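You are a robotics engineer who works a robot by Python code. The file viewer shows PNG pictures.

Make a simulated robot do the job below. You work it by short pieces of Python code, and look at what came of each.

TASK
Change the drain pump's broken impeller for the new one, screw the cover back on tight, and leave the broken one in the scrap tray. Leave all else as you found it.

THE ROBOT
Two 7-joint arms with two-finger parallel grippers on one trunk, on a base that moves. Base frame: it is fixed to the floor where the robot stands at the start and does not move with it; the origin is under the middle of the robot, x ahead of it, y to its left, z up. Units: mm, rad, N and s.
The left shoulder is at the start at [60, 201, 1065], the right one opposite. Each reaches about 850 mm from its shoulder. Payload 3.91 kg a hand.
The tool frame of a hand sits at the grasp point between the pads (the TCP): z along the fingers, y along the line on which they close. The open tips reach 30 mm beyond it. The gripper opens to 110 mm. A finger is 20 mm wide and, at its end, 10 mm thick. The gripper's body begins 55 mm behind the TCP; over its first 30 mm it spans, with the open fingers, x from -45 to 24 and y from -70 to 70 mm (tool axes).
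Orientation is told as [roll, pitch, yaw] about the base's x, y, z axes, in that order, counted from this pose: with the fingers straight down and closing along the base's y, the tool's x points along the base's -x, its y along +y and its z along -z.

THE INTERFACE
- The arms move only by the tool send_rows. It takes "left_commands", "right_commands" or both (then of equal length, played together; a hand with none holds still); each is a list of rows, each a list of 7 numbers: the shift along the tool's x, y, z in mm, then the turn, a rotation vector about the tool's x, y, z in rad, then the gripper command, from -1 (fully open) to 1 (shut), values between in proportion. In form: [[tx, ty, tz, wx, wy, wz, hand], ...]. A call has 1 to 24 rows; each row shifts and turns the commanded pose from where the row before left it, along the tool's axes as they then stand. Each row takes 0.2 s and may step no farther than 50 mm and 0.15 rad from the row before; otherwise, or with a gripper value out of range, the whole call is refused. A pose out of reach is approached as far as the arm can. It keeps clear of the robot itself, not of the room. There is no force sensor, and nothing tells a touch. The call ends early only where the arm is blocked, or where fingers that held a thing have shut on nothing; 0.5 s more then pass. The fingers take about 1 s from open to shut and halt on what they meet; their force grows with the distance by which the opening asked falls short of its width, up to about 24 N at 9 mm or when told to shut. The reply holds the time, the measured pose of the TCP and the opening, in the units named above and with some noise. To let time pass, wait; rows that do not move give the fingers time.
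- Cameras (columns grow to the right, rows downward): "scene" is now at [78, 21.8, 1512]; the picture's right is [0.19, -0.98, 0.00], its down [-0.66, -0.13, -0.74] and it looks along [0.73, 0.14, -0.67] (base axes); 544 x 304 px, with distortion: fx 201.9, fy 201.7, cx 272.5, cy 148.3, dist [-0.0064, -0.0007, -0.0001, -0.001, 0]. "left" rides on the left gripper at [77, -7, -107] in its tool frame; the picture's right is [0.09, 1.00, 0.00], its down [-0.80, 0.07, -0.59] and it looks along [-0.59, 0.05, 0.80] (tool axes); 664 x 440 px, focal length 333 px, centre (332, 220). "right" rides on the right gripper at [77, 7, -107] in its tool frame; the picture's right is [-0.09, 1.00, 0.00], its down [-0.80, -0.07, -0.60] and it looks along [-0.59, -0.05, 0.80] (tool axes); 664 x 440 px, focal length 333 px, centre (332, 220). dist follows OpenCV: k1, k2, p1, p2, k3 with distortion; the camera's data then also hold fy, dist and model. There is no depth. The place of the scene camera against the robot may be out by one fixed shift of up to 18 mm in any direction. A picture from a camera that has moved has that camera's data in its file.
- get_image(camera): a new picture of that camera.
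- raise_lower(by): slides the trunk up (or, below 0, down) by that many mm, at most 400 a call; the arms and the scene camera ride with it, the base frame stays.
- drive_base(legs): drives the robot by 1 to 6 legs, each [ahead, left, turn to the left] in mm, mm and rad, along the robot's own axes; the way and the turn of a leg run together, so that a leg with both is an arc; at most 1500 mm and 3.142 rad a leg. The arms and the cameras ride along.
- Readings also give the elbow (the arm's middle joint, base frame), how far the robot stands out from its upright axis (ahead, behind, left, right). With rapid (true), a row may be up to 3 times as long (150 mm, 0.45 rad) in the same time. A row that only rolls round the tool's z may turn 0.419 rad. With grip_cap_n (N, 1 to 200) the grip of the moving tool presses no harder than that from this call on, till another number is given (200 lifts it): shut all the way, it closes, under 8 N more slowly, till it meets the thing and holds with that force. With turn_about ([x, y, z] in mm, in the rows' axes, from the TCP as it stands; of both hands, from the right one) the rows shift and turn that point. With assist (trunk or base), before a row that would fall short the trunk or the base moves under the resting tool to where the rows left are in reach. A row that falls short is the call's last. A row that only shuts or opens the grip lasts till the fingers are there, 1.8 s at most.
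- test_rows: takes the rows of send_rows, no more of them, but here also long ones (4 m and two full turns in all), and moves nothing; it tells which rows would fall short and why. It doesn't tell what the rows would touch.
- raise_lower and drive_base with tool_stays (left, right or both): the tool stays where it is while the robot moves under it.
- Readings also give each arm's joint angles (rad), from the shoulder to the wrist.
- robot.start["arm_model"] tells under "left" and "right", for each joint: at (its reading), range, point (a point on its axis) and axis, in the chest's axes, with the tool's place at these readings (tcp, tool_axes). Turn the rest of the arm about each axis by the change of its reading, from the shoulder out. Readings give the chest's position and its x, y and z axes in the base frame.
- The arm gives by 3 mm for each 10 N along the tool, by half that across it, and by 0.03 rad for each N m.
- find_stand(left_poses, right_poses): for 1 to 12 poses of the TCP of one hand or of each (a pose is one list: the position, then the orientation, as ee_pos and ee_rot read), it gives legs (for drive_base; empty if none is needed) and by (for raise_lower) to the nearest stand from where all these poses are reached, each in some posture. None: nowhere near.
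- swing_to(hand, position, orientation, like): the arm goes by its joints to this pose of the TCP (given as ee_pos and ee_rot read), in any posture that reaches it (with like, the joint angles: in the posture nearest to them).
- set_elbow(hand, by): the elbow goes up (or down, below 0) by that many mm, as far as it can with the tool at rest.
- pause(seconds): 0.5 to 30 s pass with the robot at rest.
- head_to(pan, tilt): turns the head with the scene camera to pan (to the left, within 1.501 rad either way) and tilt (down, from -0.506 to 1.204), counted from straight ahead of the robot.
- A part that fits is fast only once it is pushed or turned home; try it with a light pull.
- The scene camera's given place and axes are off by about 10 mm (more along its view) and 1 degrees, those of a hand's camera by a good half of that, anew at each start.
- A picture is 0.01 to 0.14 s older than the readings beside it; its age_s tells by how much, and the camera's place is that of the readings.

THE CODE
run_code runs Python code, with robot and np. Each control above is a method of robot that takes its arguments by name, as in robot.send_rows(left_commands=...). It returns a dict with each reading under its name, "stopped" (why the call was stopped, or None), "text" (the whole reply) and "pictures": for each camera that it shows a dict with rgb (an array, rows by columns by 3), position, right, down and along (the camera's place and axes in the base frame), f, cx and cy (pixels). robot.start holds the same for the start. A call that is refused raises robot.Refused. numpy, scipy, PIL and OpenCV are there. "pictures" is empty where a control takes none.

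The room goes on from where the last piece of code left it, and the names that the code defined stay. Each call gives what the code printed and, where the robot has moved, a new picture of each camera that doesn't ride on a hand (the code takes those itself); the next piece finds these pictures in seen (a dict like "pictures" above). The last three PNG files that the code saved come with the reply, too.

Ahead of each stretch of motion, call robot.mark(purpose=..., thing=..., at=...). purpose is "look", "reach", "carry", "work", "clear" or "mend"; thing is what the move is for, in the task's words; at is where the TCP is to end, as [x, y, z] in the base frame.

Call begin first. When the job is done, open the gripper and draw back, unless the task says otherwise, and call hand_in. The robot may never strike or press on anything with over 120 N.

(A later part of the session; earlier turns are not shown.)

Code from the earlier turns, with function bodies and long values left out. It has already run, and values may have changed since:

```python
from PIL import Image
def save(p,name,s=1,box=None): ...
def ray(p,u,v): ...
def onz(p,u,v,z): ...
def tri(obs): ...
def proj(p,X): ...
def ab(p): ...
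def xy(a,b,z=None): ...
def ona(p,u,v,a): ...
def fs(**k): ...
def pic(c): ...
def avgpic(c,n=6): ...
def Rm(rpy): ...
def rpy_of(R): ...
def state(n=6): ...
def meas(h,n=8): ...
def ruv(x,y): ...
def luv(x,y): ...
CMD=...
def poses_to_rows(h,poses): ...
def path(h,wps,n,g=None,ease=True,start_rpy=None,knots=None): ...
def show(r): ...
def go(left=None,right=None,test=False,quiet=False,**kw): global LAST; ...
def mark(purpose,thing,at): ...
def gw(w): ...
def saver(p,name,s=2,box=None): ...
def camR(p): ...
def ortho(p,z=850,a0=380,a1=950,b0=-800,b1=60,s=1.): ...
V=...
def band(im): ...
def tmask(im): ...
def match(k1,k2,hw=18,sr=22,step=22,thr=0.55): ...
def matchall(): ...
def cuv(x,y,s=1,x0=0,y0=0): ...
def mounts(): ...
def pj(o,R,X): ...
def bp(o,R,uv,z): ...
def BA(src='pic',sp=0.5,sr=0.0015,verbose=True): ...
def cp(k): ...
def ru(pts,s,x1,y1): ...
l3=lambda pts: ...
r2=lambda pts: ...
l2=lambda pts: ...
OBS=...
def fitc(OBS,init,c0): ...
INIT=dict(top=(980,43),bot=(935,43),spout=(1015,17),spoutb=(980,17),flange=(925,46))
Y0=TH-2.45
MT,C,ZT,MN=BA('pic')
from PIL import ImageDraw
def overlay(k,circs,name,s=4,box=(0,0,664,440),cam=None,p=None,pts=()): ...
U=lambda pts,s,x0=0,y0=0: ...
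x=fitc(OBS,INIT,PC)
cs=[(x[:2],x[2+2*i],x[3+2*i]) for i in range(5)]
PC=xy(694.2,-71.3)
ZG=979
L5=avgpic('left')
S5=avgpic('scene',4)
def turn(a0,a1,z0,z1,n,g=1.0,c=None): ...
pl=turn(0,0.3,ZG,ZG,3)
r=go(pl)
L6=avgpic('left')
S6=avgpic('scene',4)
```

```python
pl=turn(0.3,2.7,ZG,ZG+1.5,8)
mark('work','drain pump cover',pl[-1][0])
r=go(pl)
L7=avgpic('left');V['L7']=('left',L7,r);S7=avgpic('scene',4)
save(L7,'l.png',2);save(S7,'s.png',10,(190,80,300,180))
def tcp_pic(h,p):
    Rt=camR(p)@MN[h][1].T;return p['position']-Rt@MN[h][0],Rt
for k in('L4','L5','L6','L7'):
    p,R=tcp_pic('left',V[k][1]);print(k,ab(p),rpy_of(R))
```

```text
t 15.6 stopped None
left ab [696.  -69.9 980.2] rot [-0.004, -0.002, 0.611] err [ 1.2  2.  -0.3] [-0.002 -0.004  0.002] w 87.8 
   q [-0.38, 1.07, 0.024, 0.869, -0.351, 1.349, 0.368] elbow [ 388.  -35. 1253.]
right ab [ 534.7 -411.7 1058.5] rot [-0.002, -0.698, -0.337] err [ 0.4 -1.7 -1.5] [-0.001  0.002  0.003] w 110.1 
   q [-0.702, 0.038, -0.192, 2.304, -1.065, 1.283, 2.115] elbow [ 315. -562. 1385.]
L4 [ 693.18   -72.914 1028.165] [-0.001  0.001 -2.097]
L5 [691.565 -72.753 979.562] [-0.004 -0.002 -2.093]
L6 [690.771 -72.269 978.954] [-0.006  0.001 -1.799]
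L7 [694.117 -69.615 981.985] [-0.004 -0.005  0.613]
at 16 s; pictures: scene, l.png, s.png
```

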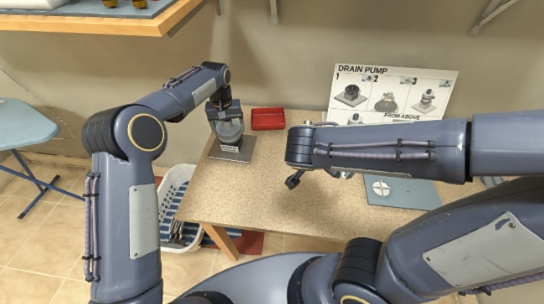

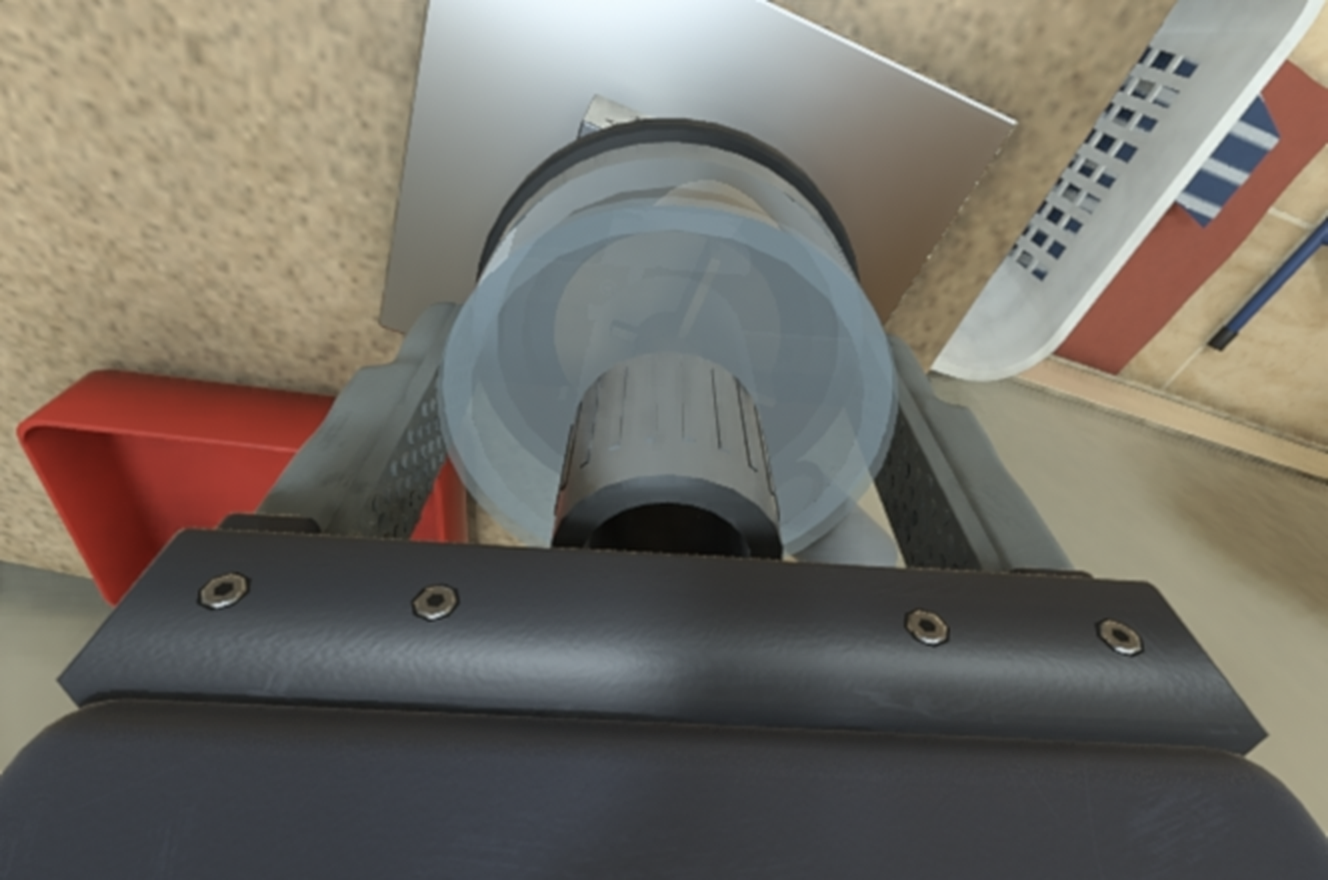

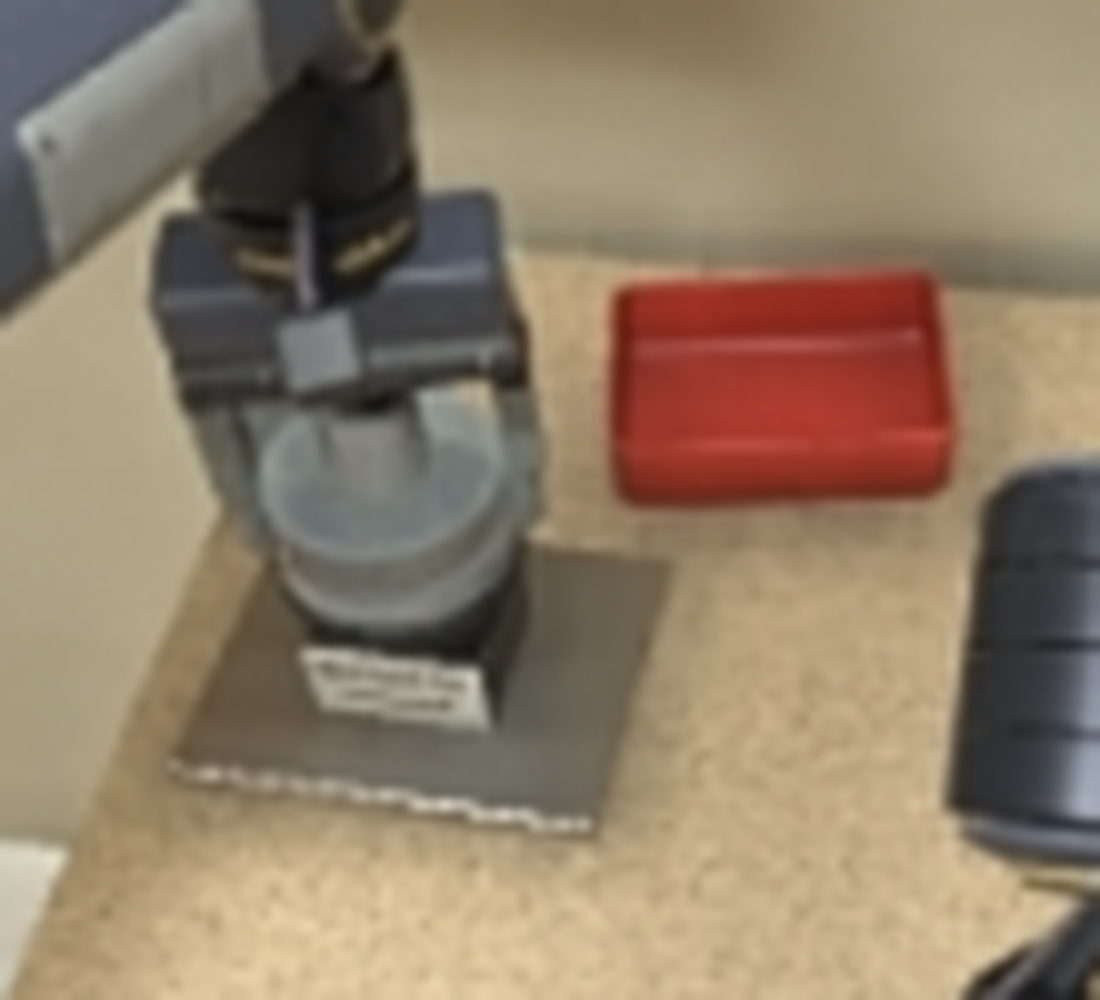

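```python
OFF=1.8
def turn(a0,a1,z0,z1,n,g=1.0,off=None):
    off=OFF if off is None else off;out=[]
    for t in np.arange(1,n+1)/n:
        y=Y0+a0+(a1-a0)*t
        out.append((np.r_[PC+off*np.array([np.cos(y),np.sin(y)]),z0+(z1-z0)*t],Rm([0,0,y]),g))
    return out
pl=turn(2.7,5.2,ZG+1.5,ZG+5,8)
_=go(pl,test=True)
if 'every row' in _['text']:
    mark('work','drain pump cover',pl[-1][0])
    r=go(pl)
    L8=avgpic('left');V['L8']=('left',L8,r);S8=avgpic('scene',4)
    save(L8,'l.png',2);save(S8,'s.png',10,(190,80,300,180))
    p,R=tcp_pic('left',L8);print(ab(p),rpy_of(R))
```

```text
left_commands 8 max step 1.9 0.313
every row is in reach
t 17.9 stopped None
left ab [691.7 -69.4 982.8] rot [-0.006, 0.0, 3.11] err [-1.2  0.9 -1.2] [ 0.006 -0.     0.001] w 87.6 
   q [-0.564, 1.094, -0.428, 0.883, 0.044, 1.323, 2.693] elbow [ 391.  -88. 1266.]
right ab [ 534.5 -412.1 1058.6] rot [-0.002, -0.698, -0.337] err [ 0.3 -2.1 -1.4] [-0.001  0.002  0.003] w 110.1 
   q [-0.702, 0.038, -0.192, 2.302, -1.065, 1.283, 2.114] elbow [ 319. -567. 1382.]
[689.881 -70.273 983.056] [-0.005 -0.001  3.112]
at 18 s; pictures: scene, l.png, s.png
```

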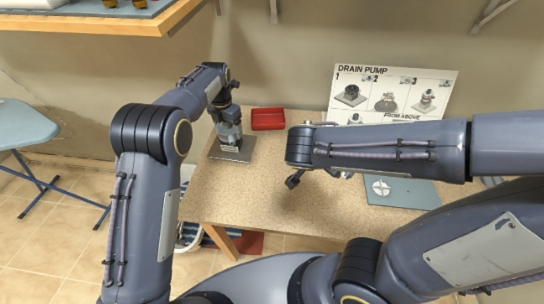

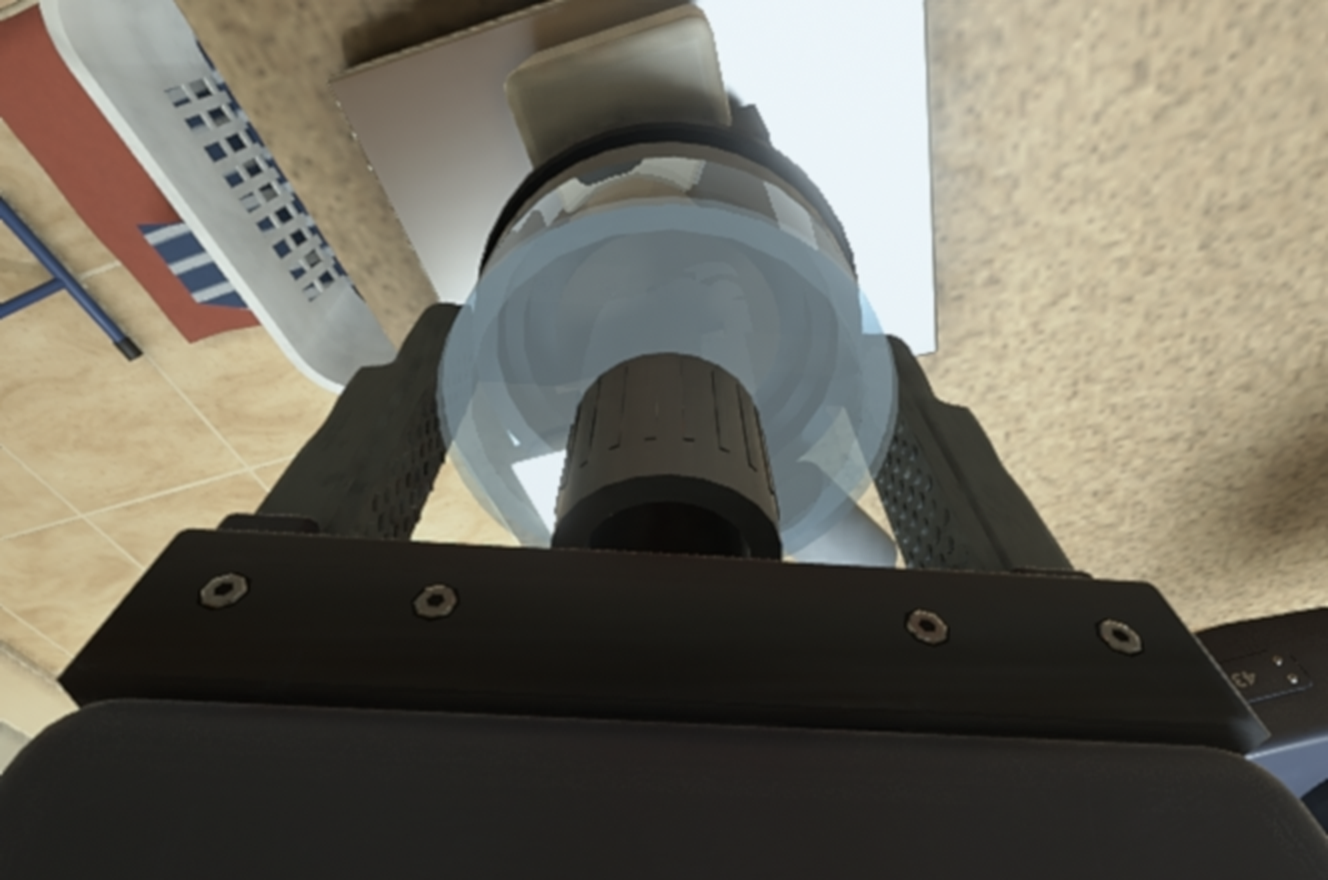

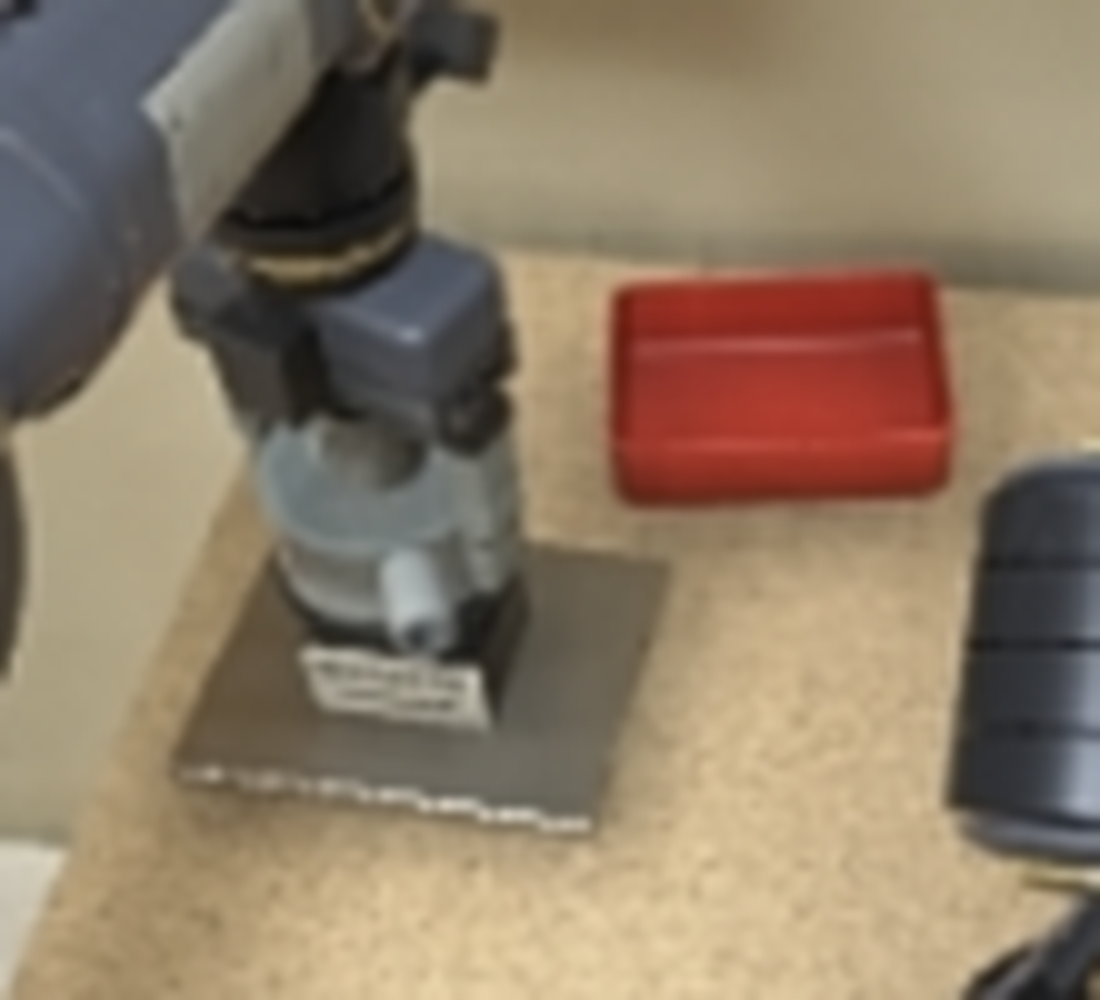

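```python
pl=turn(5.2,5.35,ZG+5,ZG+8.5,2)
mark('work','drain pump cover',pl[-1][0])
r=go(pl)
L9=avgpic('left');V['L9']=('left',L9,r);S9=avgpic('scene',4)
save(L9,'l.png',2);save(S9,'s.png',10,(190,80,300,180))
p,R=tcp_pic('left',L9);print(ab(p),rpy_of(R))
import io,contextlib
with contextlib.redirect_stdout(io.StringIO()): matchall()
MT,C,ZT,MN=BA('pic',sp=0.7)
def tool(k):
    h=V[k][0];o,R=C[k];Rt=R@MT[h][1].T;return o-Rt@MT[h][0],Rt
for k in('L4','L5','L6','L7','L8','L9'):
    p,R=tool(k);print(k,ab(p),rpy_of(R))
```

```text
t 18.6 stopped None
left ab [691.6 -69.6 982.9] rot [-0.005, -0.003, -3.019] err [-1.2  0.9 -4.6] [0.005 0.004 0.005] w 87.6 
   q [-0.578, 1.096, -0.457, 0.885, 0.072, 1.325, 2.834] elbow [ 385.  -93. 1264.]
right ab [ 534.9 -412.  1058.6] rot [-0.002, -0.698, -0.337] err [ 0.6 -1.9 -1.4] [-0.001  0.002  0.003] w 110.1 
   q [-0.702, 0.038, -0.19, 2.302, -1.065, 1.285, 2.114] elbow [ 319. -567. 1382.]
[691.266 -71.175 983.745] [-0.006 -0.002 -3.02 ]
pic cost 82.71533832486296 rms 0.2756635575748762 0.5579936344831232
 L [ 0.267  0.093 -1.674  0.325 -1.134  1.918] [0.269 0.137 0.629 0.109 0.124 0.191] 
 R [ 1.148  0.453  0.554 -1.664 -1.143  1.995] [0.293 0.189 0.631 0.177 0.186 0.209] 
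 [ 9.88  -0.499  0.946 -0.235  1.021 -1.73   0.355  0.207] 0.6910287241994368
   L0 [ 0.09  0.29 -0.1 ] [-0.   0.   0.6]
   R0 [-0.15  0.34 -0.07] [0.7 0.3 1.1]
   L2 [-0.36 -0.71 -0.16] [-0.7 -0.4 -1.1]
   R2 [-1.99  0.28 -0.34] [0.  1.1 0.4]
   L3 [ 0.43  0.27 -0.56] [1.8 0.1 0.8]
   R3 [-0.21  0.71 -0.34] [-0.2 -2.  -1.3]
   L4 [-0.02 -1.01  0.53] [-1.   1.   2.1]
   L5 [-0.04 -0.01  0.12] [1.2 0.6 1.7]
   L6 [ 1.09 -0.04  0.93] [-1.8 -0.8 -3.4]
   L7 [ 0.29 -0.42 -0.12] [-0.2  0.6 -0. ]
   L8 [0.9  0.13 0.31] [ 0.4 -0.7  0.3]
   L9 [-0.45  0.05 -0.11] [ 0.6 -0.6  0.2]
L4 [ 692.843  -73.623 1028.537] [-0.001 -0.001 -2.095]
L5 [691.553 -72.524 979.527] [-0.005 -0.001 -2.092]
L6 [691.748 -72.468 979.725] [-0.004 -0.001 -1.803]
L7 [694.115 -70.303 981.712] [-0.004 -0.004  0.612]
L8 [690.985 -70.394 983.208] [-0.006 -0.     3.112]
L9 [691.064 -70.867 983.483] [-0.007 -0.001 -3.02 ]
at 19 s; pictures: scene, l.png, s.png
```

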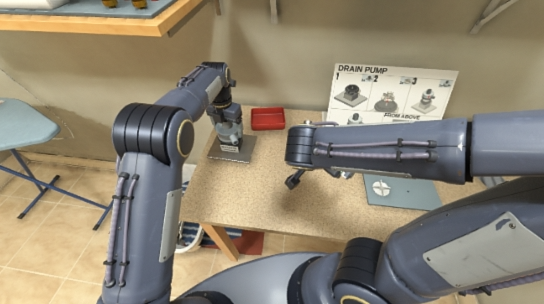

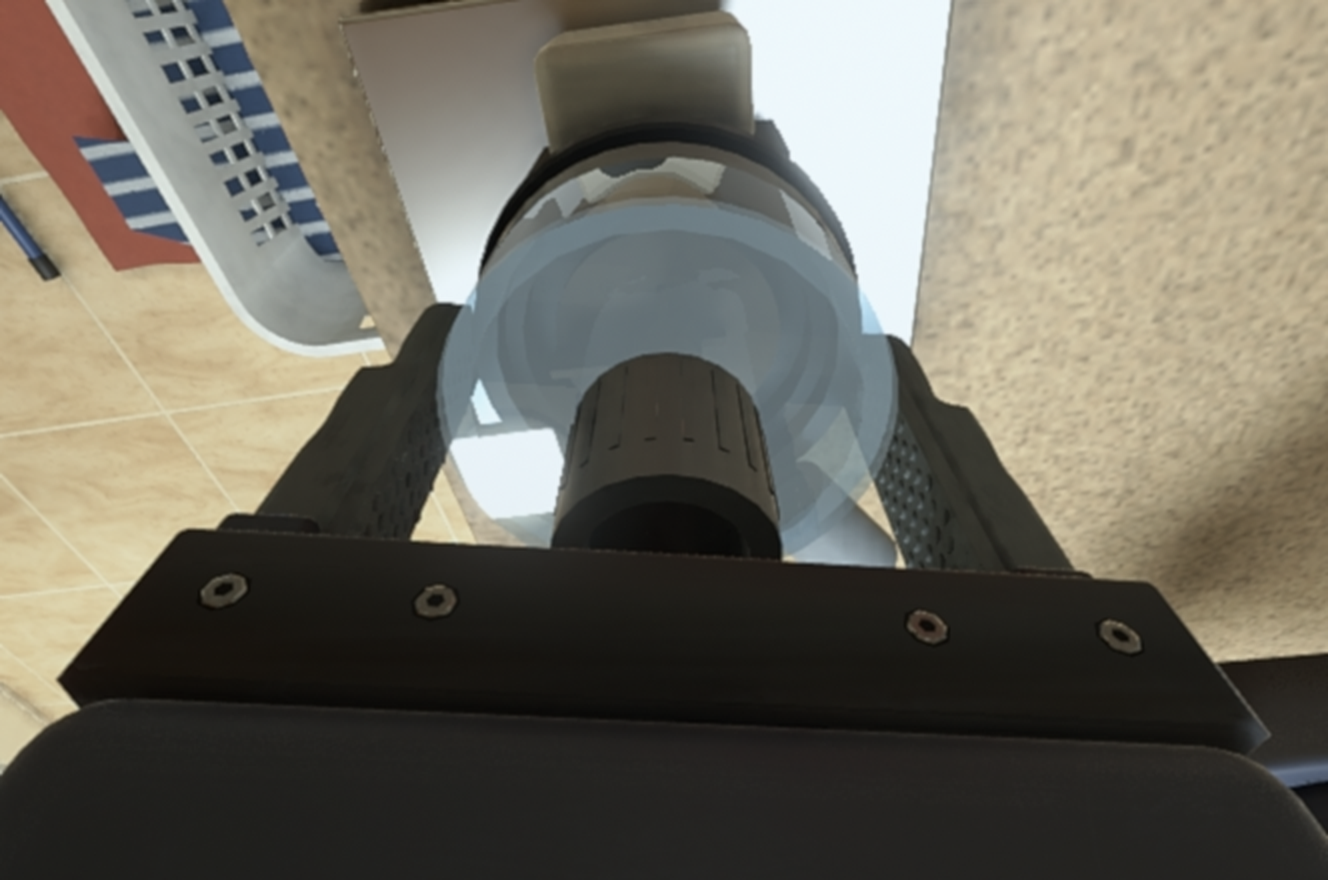

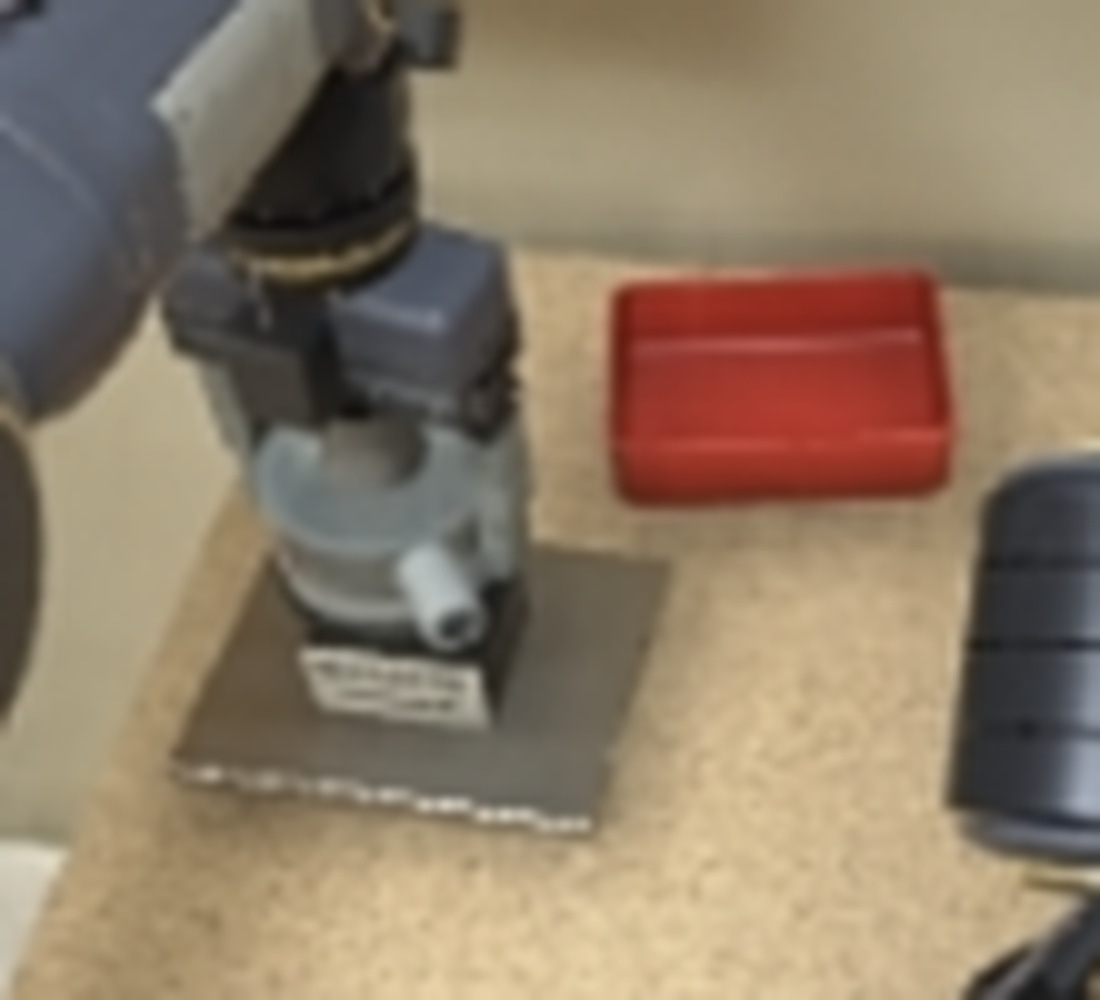

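```python
PC=xy(693.9,-71.4)
pl=turn(5.35,5.35,984,984,1)
pl.append((pl[-1][0],pl[-1][1],-1.0))
pl+=turn(5.35,5.2,984,1020,2,-1.,0)
pl+=turn(5.2,0.3,1020,1020,12,-1.,0)
pl+=turn(0.3,0.0,1020,989,2,-1.,0)[:1]+turn(0.15,0.0,1004,983,2,-1.,0)
pl.append((pl[-1][0],pl[-1][1],1.0))
pl[16]=turn(0.3,0.16,1020,1004,1,-1.,0)[0]
_=go(pl,test=True)
if 'every row' in _['text']:
    mark('reach','drain pump cover',pl[-1][0])
    r=go(pl)
    L10=avgpic('left');V['L10']=('left',L10,r);S10=avgpic('scene',4)
    save(L10,'l.png',2);save(S10,'s.png',10,(190,80,300,180))
    p,R=tcp_pic('left',L10);print(ab(p),rpy_of(R))
```

```text
left_commands 20 max step 18.1 0.408
every row is in reach
t 24.2 stopped None
left ab [691.9 -72.1 983.3] rot [-0.007, -0.002, -2.098] err [-1.6 -1.3  0.3] [ 0.002  0.007 -0.007] w 87.5 
   q [-0.227, 1.1, 0.424, 0.871, -0.698, 1.44, -2.197] elbow [ 392.    5. 1233.]
right ab [ 534.3 -412.  1058.7] rot [-0.002, -0.698, -0.337] err [ 0.1 -2.1 -1.3] [-0.001  0.002  0.003] w 110.1 
   q [-0.7, 0.04, -0.192, 2.302, -1.065, 1.283, 2.114] elbow [ 316. -564. 1386.]
[690.45  -72.89  983.545] [-0.008 -0.001 -2.097]
at 24 s; pictures: scene, l.png, s.png
```

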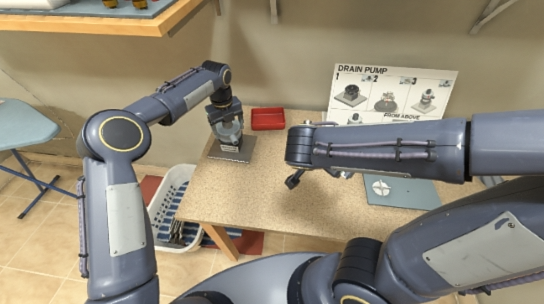

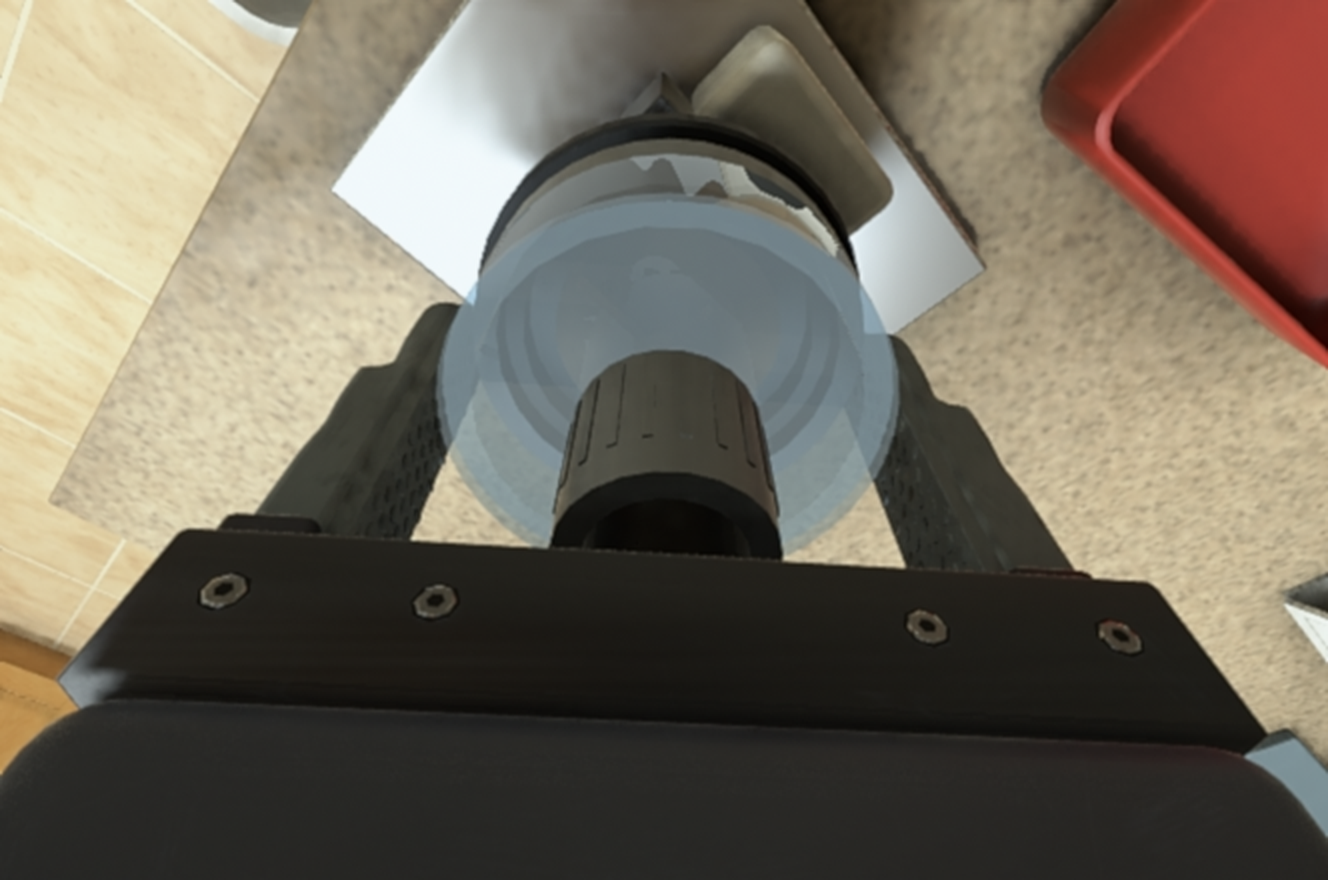

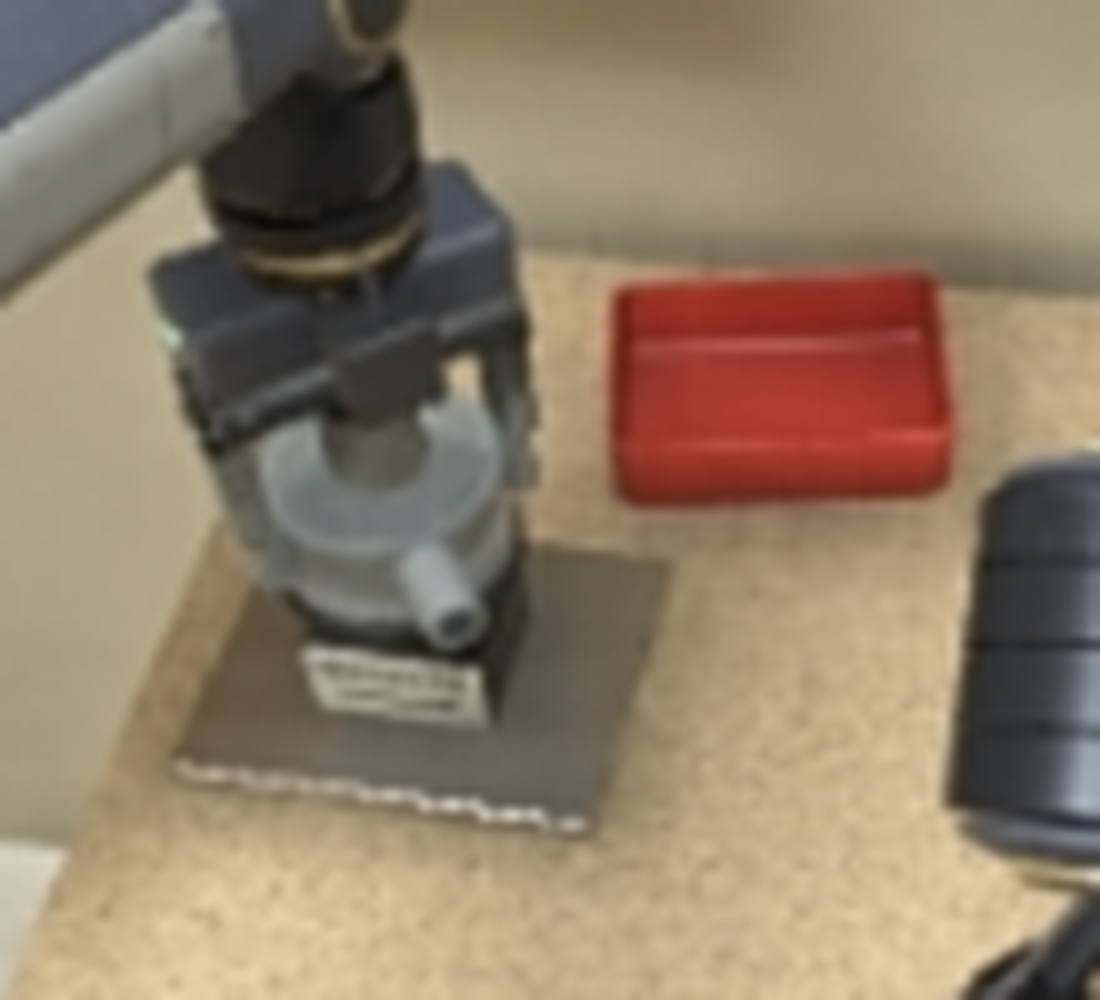

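```python
OFF=2.2; PC=xy(693.7,-71.3); K=4.3/6.283
a=0;z=983.3
for a1 in(1.3,2.8,4.35,5.3):
    z1=983.4+K*a1+3.2
    pl=turn(a,a1,z,z1,int(np.ceil((a1-a)/0.33)))
    mark('work','drain pump cover',pl[-1][0])
    r=go(pl,quiet=True);a,z=a1,z1
    p=pic('left');q,_=tcp_pic('left',p);zm=(q[2]+r['left_ee_pos'][2])/2
    print(a1,z1,ab(r['left_ee_pos']),ab(q),r['left_ee_rot'],r['left_gripper_width'])
    if r['stopped'] or z1-zm<1.5: break
AF=a;show(r)
L11=avgpic('left');V['L11']=('left',L11,r);S11=avgpic('scene',4)
save(L11,'l.png',2);save(S11,'s.png',10,(190,80,300,180))
```

```text
Traceback (most recent call last):
  File "code26", line 8, in <module>
    r=go(pl,quiet=True);a,z=a1,z1
  File "code10", line 37, in go
    r=robot.send_rows(**a,**kw)
Refused: row 1 steps farther than a row can; nothing moved
at 24 s; pictures: scene
```

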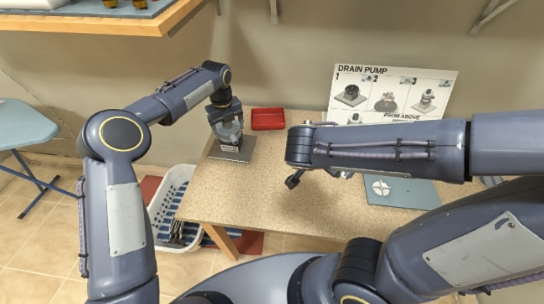

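```python
a=0.14;z=984.3;pre=turn(0,a,983,z,1)
for a1 in(1.3,2.8,4.35,5.3):
    z1=983.4+K*a1+3.2
    pl=pre+turn(a,a1,z,z1,int(np.ceil((a1-a)/0.33)));pre=[]
    mark('work','drain pump cover',pl[-1][0])
    r=go(pl,quiet=True);a,z=a1,z1
    p=pic('left');q,_=tcp_pic('left',p);zm=(q[2]+r['left_ee_pos'][2])/2
    print(a1,z1,ab(r['left_ee_pos']),ab(q),r['left_ee_rot'],r['left_gripper_width'])
    if r['stopped'] or z1-zm<1.5: break
AF=a;show(r)
L11=avgpic('left');V['L11']=('left',L11,r);S11=avgpic('scene',4)
save(L11,'l.png',2);save(S11,'s.png',10,(190,80,300,180))
```

```text
1.3 987.4897023714786 [694.529 -73.287 982.9  ] [692.679 -72.924 984.611] [-0.004, 0.006, -0.799] 87.5
2.8 988.5162820308769 [695.922 -69.858 984.6  ] [695.457 -71.058 984.921] [-0.003, 0.003, 0.705] 87.5
4.35 989.5770810122553 [694.074 -67.669 986.1  ] [692.833 -68.359 986.726] [-0.005, 0.0, 2.252] 87.5
5.3 990.2272481298743 [691.814 -70.559 987.5  ] [690.164 -70.945 986.621] [-0.004, 0.0, -3.078] 87.5
t 29.5 stopped None
left ab [691.8 -70.6 987.5] rot [-0.004, 0.0, -3.078] err [ 0.2  0.2 -2.7] [ 0.004  0.    -0.004] w 87.5 
   q [-0.595, 1.098, -0.504, 0.887, 0.113, 1.328, 2.756] elbow [ 386.  -96. 1266.]
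right ab [ 534.8 -412.1 1058.4] rot [-0.002, -0.698, -0.337] err [ 0.6 -2.  -1.6] [-0.001  0.002  0.003] w 110.1 
   q [-0.702, 0.038, -0.19, 2.304, -1.065, 1.283, 2.115] elbow [ 313. -565. 1386.]
at 29 s; pictures: scene, l.png, s.png
```

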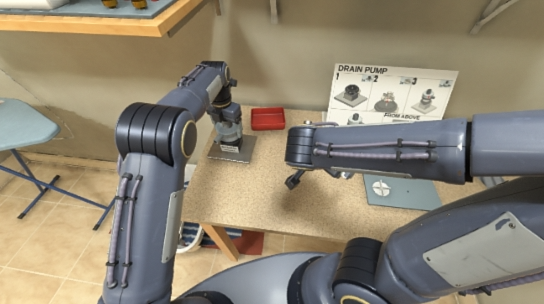

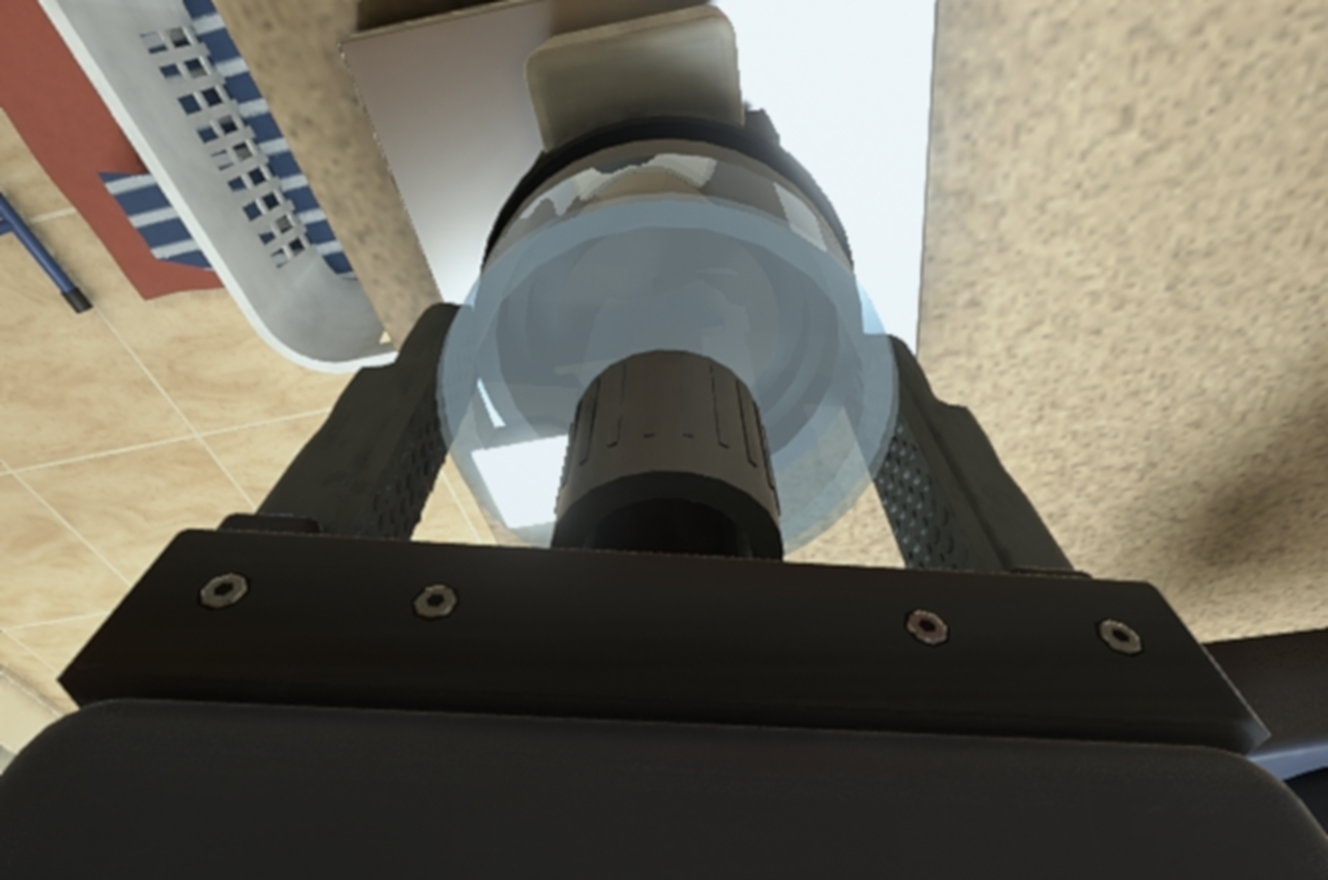

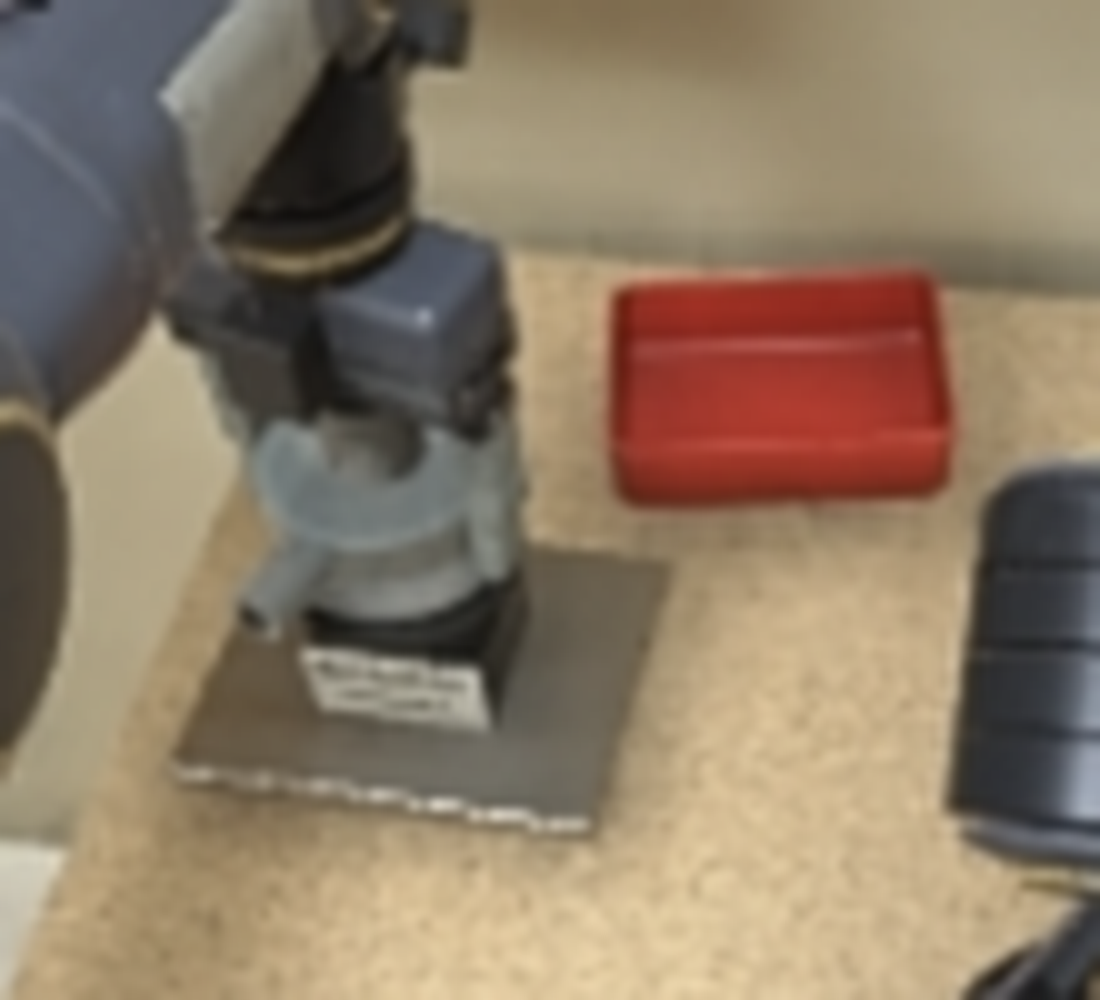

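```python
def regrip(a0,a1,z0,z1,zup,dc=np.zeros(2)):
    s=np.sign(a1-a0);P_=lambda a,z,g,c=PC:(np.r_[c,z],Rm([0,0,Y0+a]),g)
    c0=CMD['left'][0][:2]
    pl=[P_(a0,z0,1.,c0),P_(a0,z0,-1.,c0),P_(a0+s*.05,(z0+zup)/2,-1.),P_(a0+s*.15,zup,-1.)]
    b0,b1=a0+s*.15,a1-s*.2;n=int(np.ceil(abs(b1-b0)/.415))
    pl+=[P_(b0+(b1-b0)*t,zup,-1.) for t in np.arange(1,n+1)/n]
    pl+=[P_(a1-s*.06,zup-12,-1.,PC+dc),P_(a1,z1+8,-1.,PC+dc),P_(a1,z1,-1.,PC+dc),P_(a1,z1,1.,PC+dc)]
    return pl
A3=-0.45
pl=regrip(5.3,A3,987.3,986.7,1023,xy(1.5,0.5))
_=go(pl,test=True)
assert 'every row' in _['text']
mark('reach','drain pump cover',pl[-1][0])
r=go(pl)
L12=avgpic('left');V['L12']=('left',L12,r);S12=avgpic('scene',4)
save(L12,'l.png',2);save(S12,'s.png',10,(190,80,300,180))
p,R=tcp_pic('left',L12);print(ab(p),rpy_of(R))
```

```text
left_commands 22 max step 18.0 0.386
every row is in reach
t 35.8 stopped None
left ab [693.  -70.3 987.4] rot [-0.001, -0.001, -2.543] err [-2.3 -0.4  0.7] [ 0.     0.001 -0.002] w 86.9 
   q [-0.218, 1.103, 0.452, 0.862, -0.721, 1.45, -2.642] elbow [ 390.    5. 1231.]
right ab [ 533.6 -410.8 1059.2] rot [-0.002, -0.698, -0.337] err [-1.  -1.2 -0.8] [-0.001  0.002  0.003] w 110.1 
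   q [-0.7, 0.04, -0.192, 2.302, -1.065, 1.281, 2.114] elbow [ 315. -563. 1383.]
[691.678 -71.917 987.043] [-0.003 -0.001 -2.544]
at 36 s; pictures: scene, l.png, s.png
```

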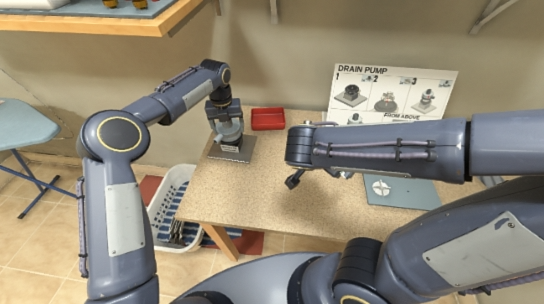

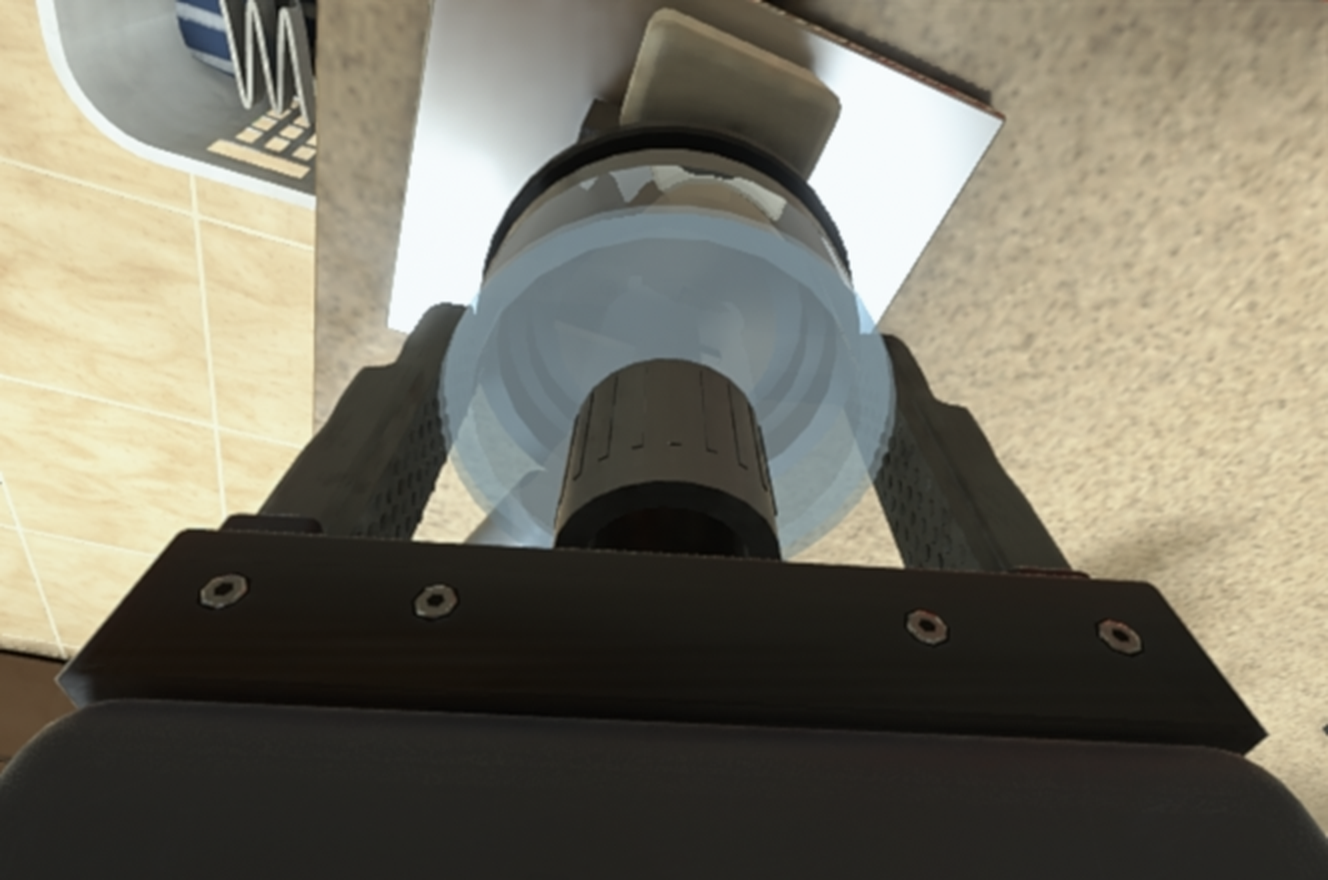

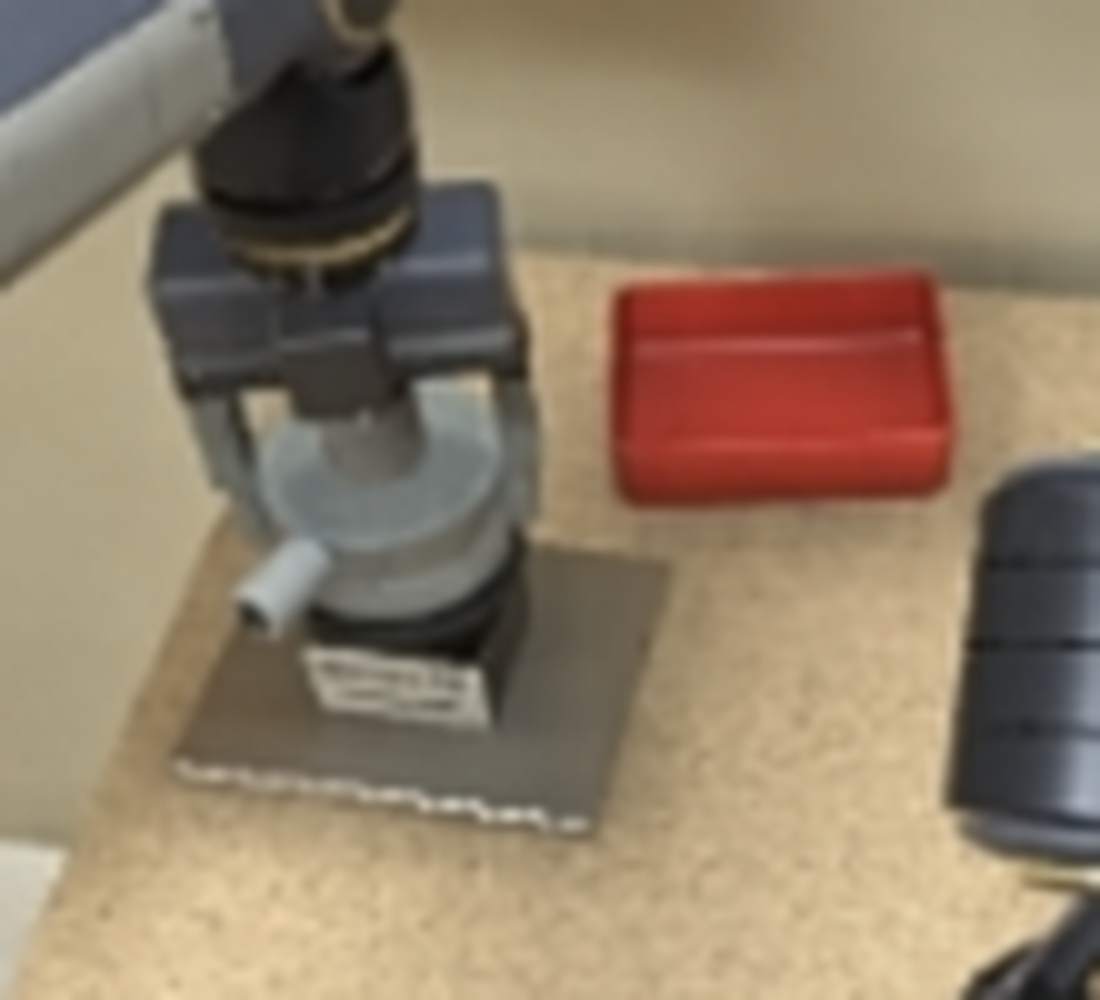

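```python
OFF=0.5;K=4/6.283
a=A3+0.14;z=988;pre=turn(A3,a,986.7,z,1)
for a1 in(1.8,3.4,5.1):
    z1=987.2+K*(a1-A3)+3.4
    pl=pre+turn(a,a1,z,z1,int(np.ceil((a1-a)/0.36)));pre=[]
    mark('work','drain pump cover',pl[-1][0])
    r=go(pl,quiet=True);a,z=a1,z1
    p=pic('left');q,_=tcp_pic('left',p);zm=(q[2]+r['left_ee_pos'][2])/2
    print(a1,z1,ab(r['left_ee_pos']),ab(q),r['left_ee_rot'],r['left_gripper_width'])
    if r['stopped'] or z1-zm<1.6: break
AF=a;show(r)
L13=avgpic('left');V['L13']=('left',L13,r);S13=avgpic('scene',4)
save(L13,'l.png',2);save(S13,'s.png',10,(190,80,300,180))
```

```text
1.8 992.0324367340443 [693.276 -73.778 991.6  ] [692.458 -74.515 992.585] [-0.002, 0.0, -0.293] 87.9
t 37.7 stopped None
left ab [693.3 -73.8 991.6] rot [-0.002, 0.0, -0.293] err [-0.  -2.3 -0.4] [-0.002  0.001 -0.002] w 87.9 
   q [-0.356, 1.063, 0.11, 0.857, -0.421, 1.389, -0.504] elbow [ 386.  -25. 1253.]
right ab [ 534.3 -411.5 1060.7] rot [-0.002, -0.698, -0.337] err [-0.1 -1.7  0.7] [-0.001  0.002  0.003] w 110.1 
   q [-0.7, 0.042, -0.192, 2.304, -1.066, 1.281, 2.115] elbow [ 315. -563. 1383.]
at 38 s; pictures: scene, l.png, s.png
```

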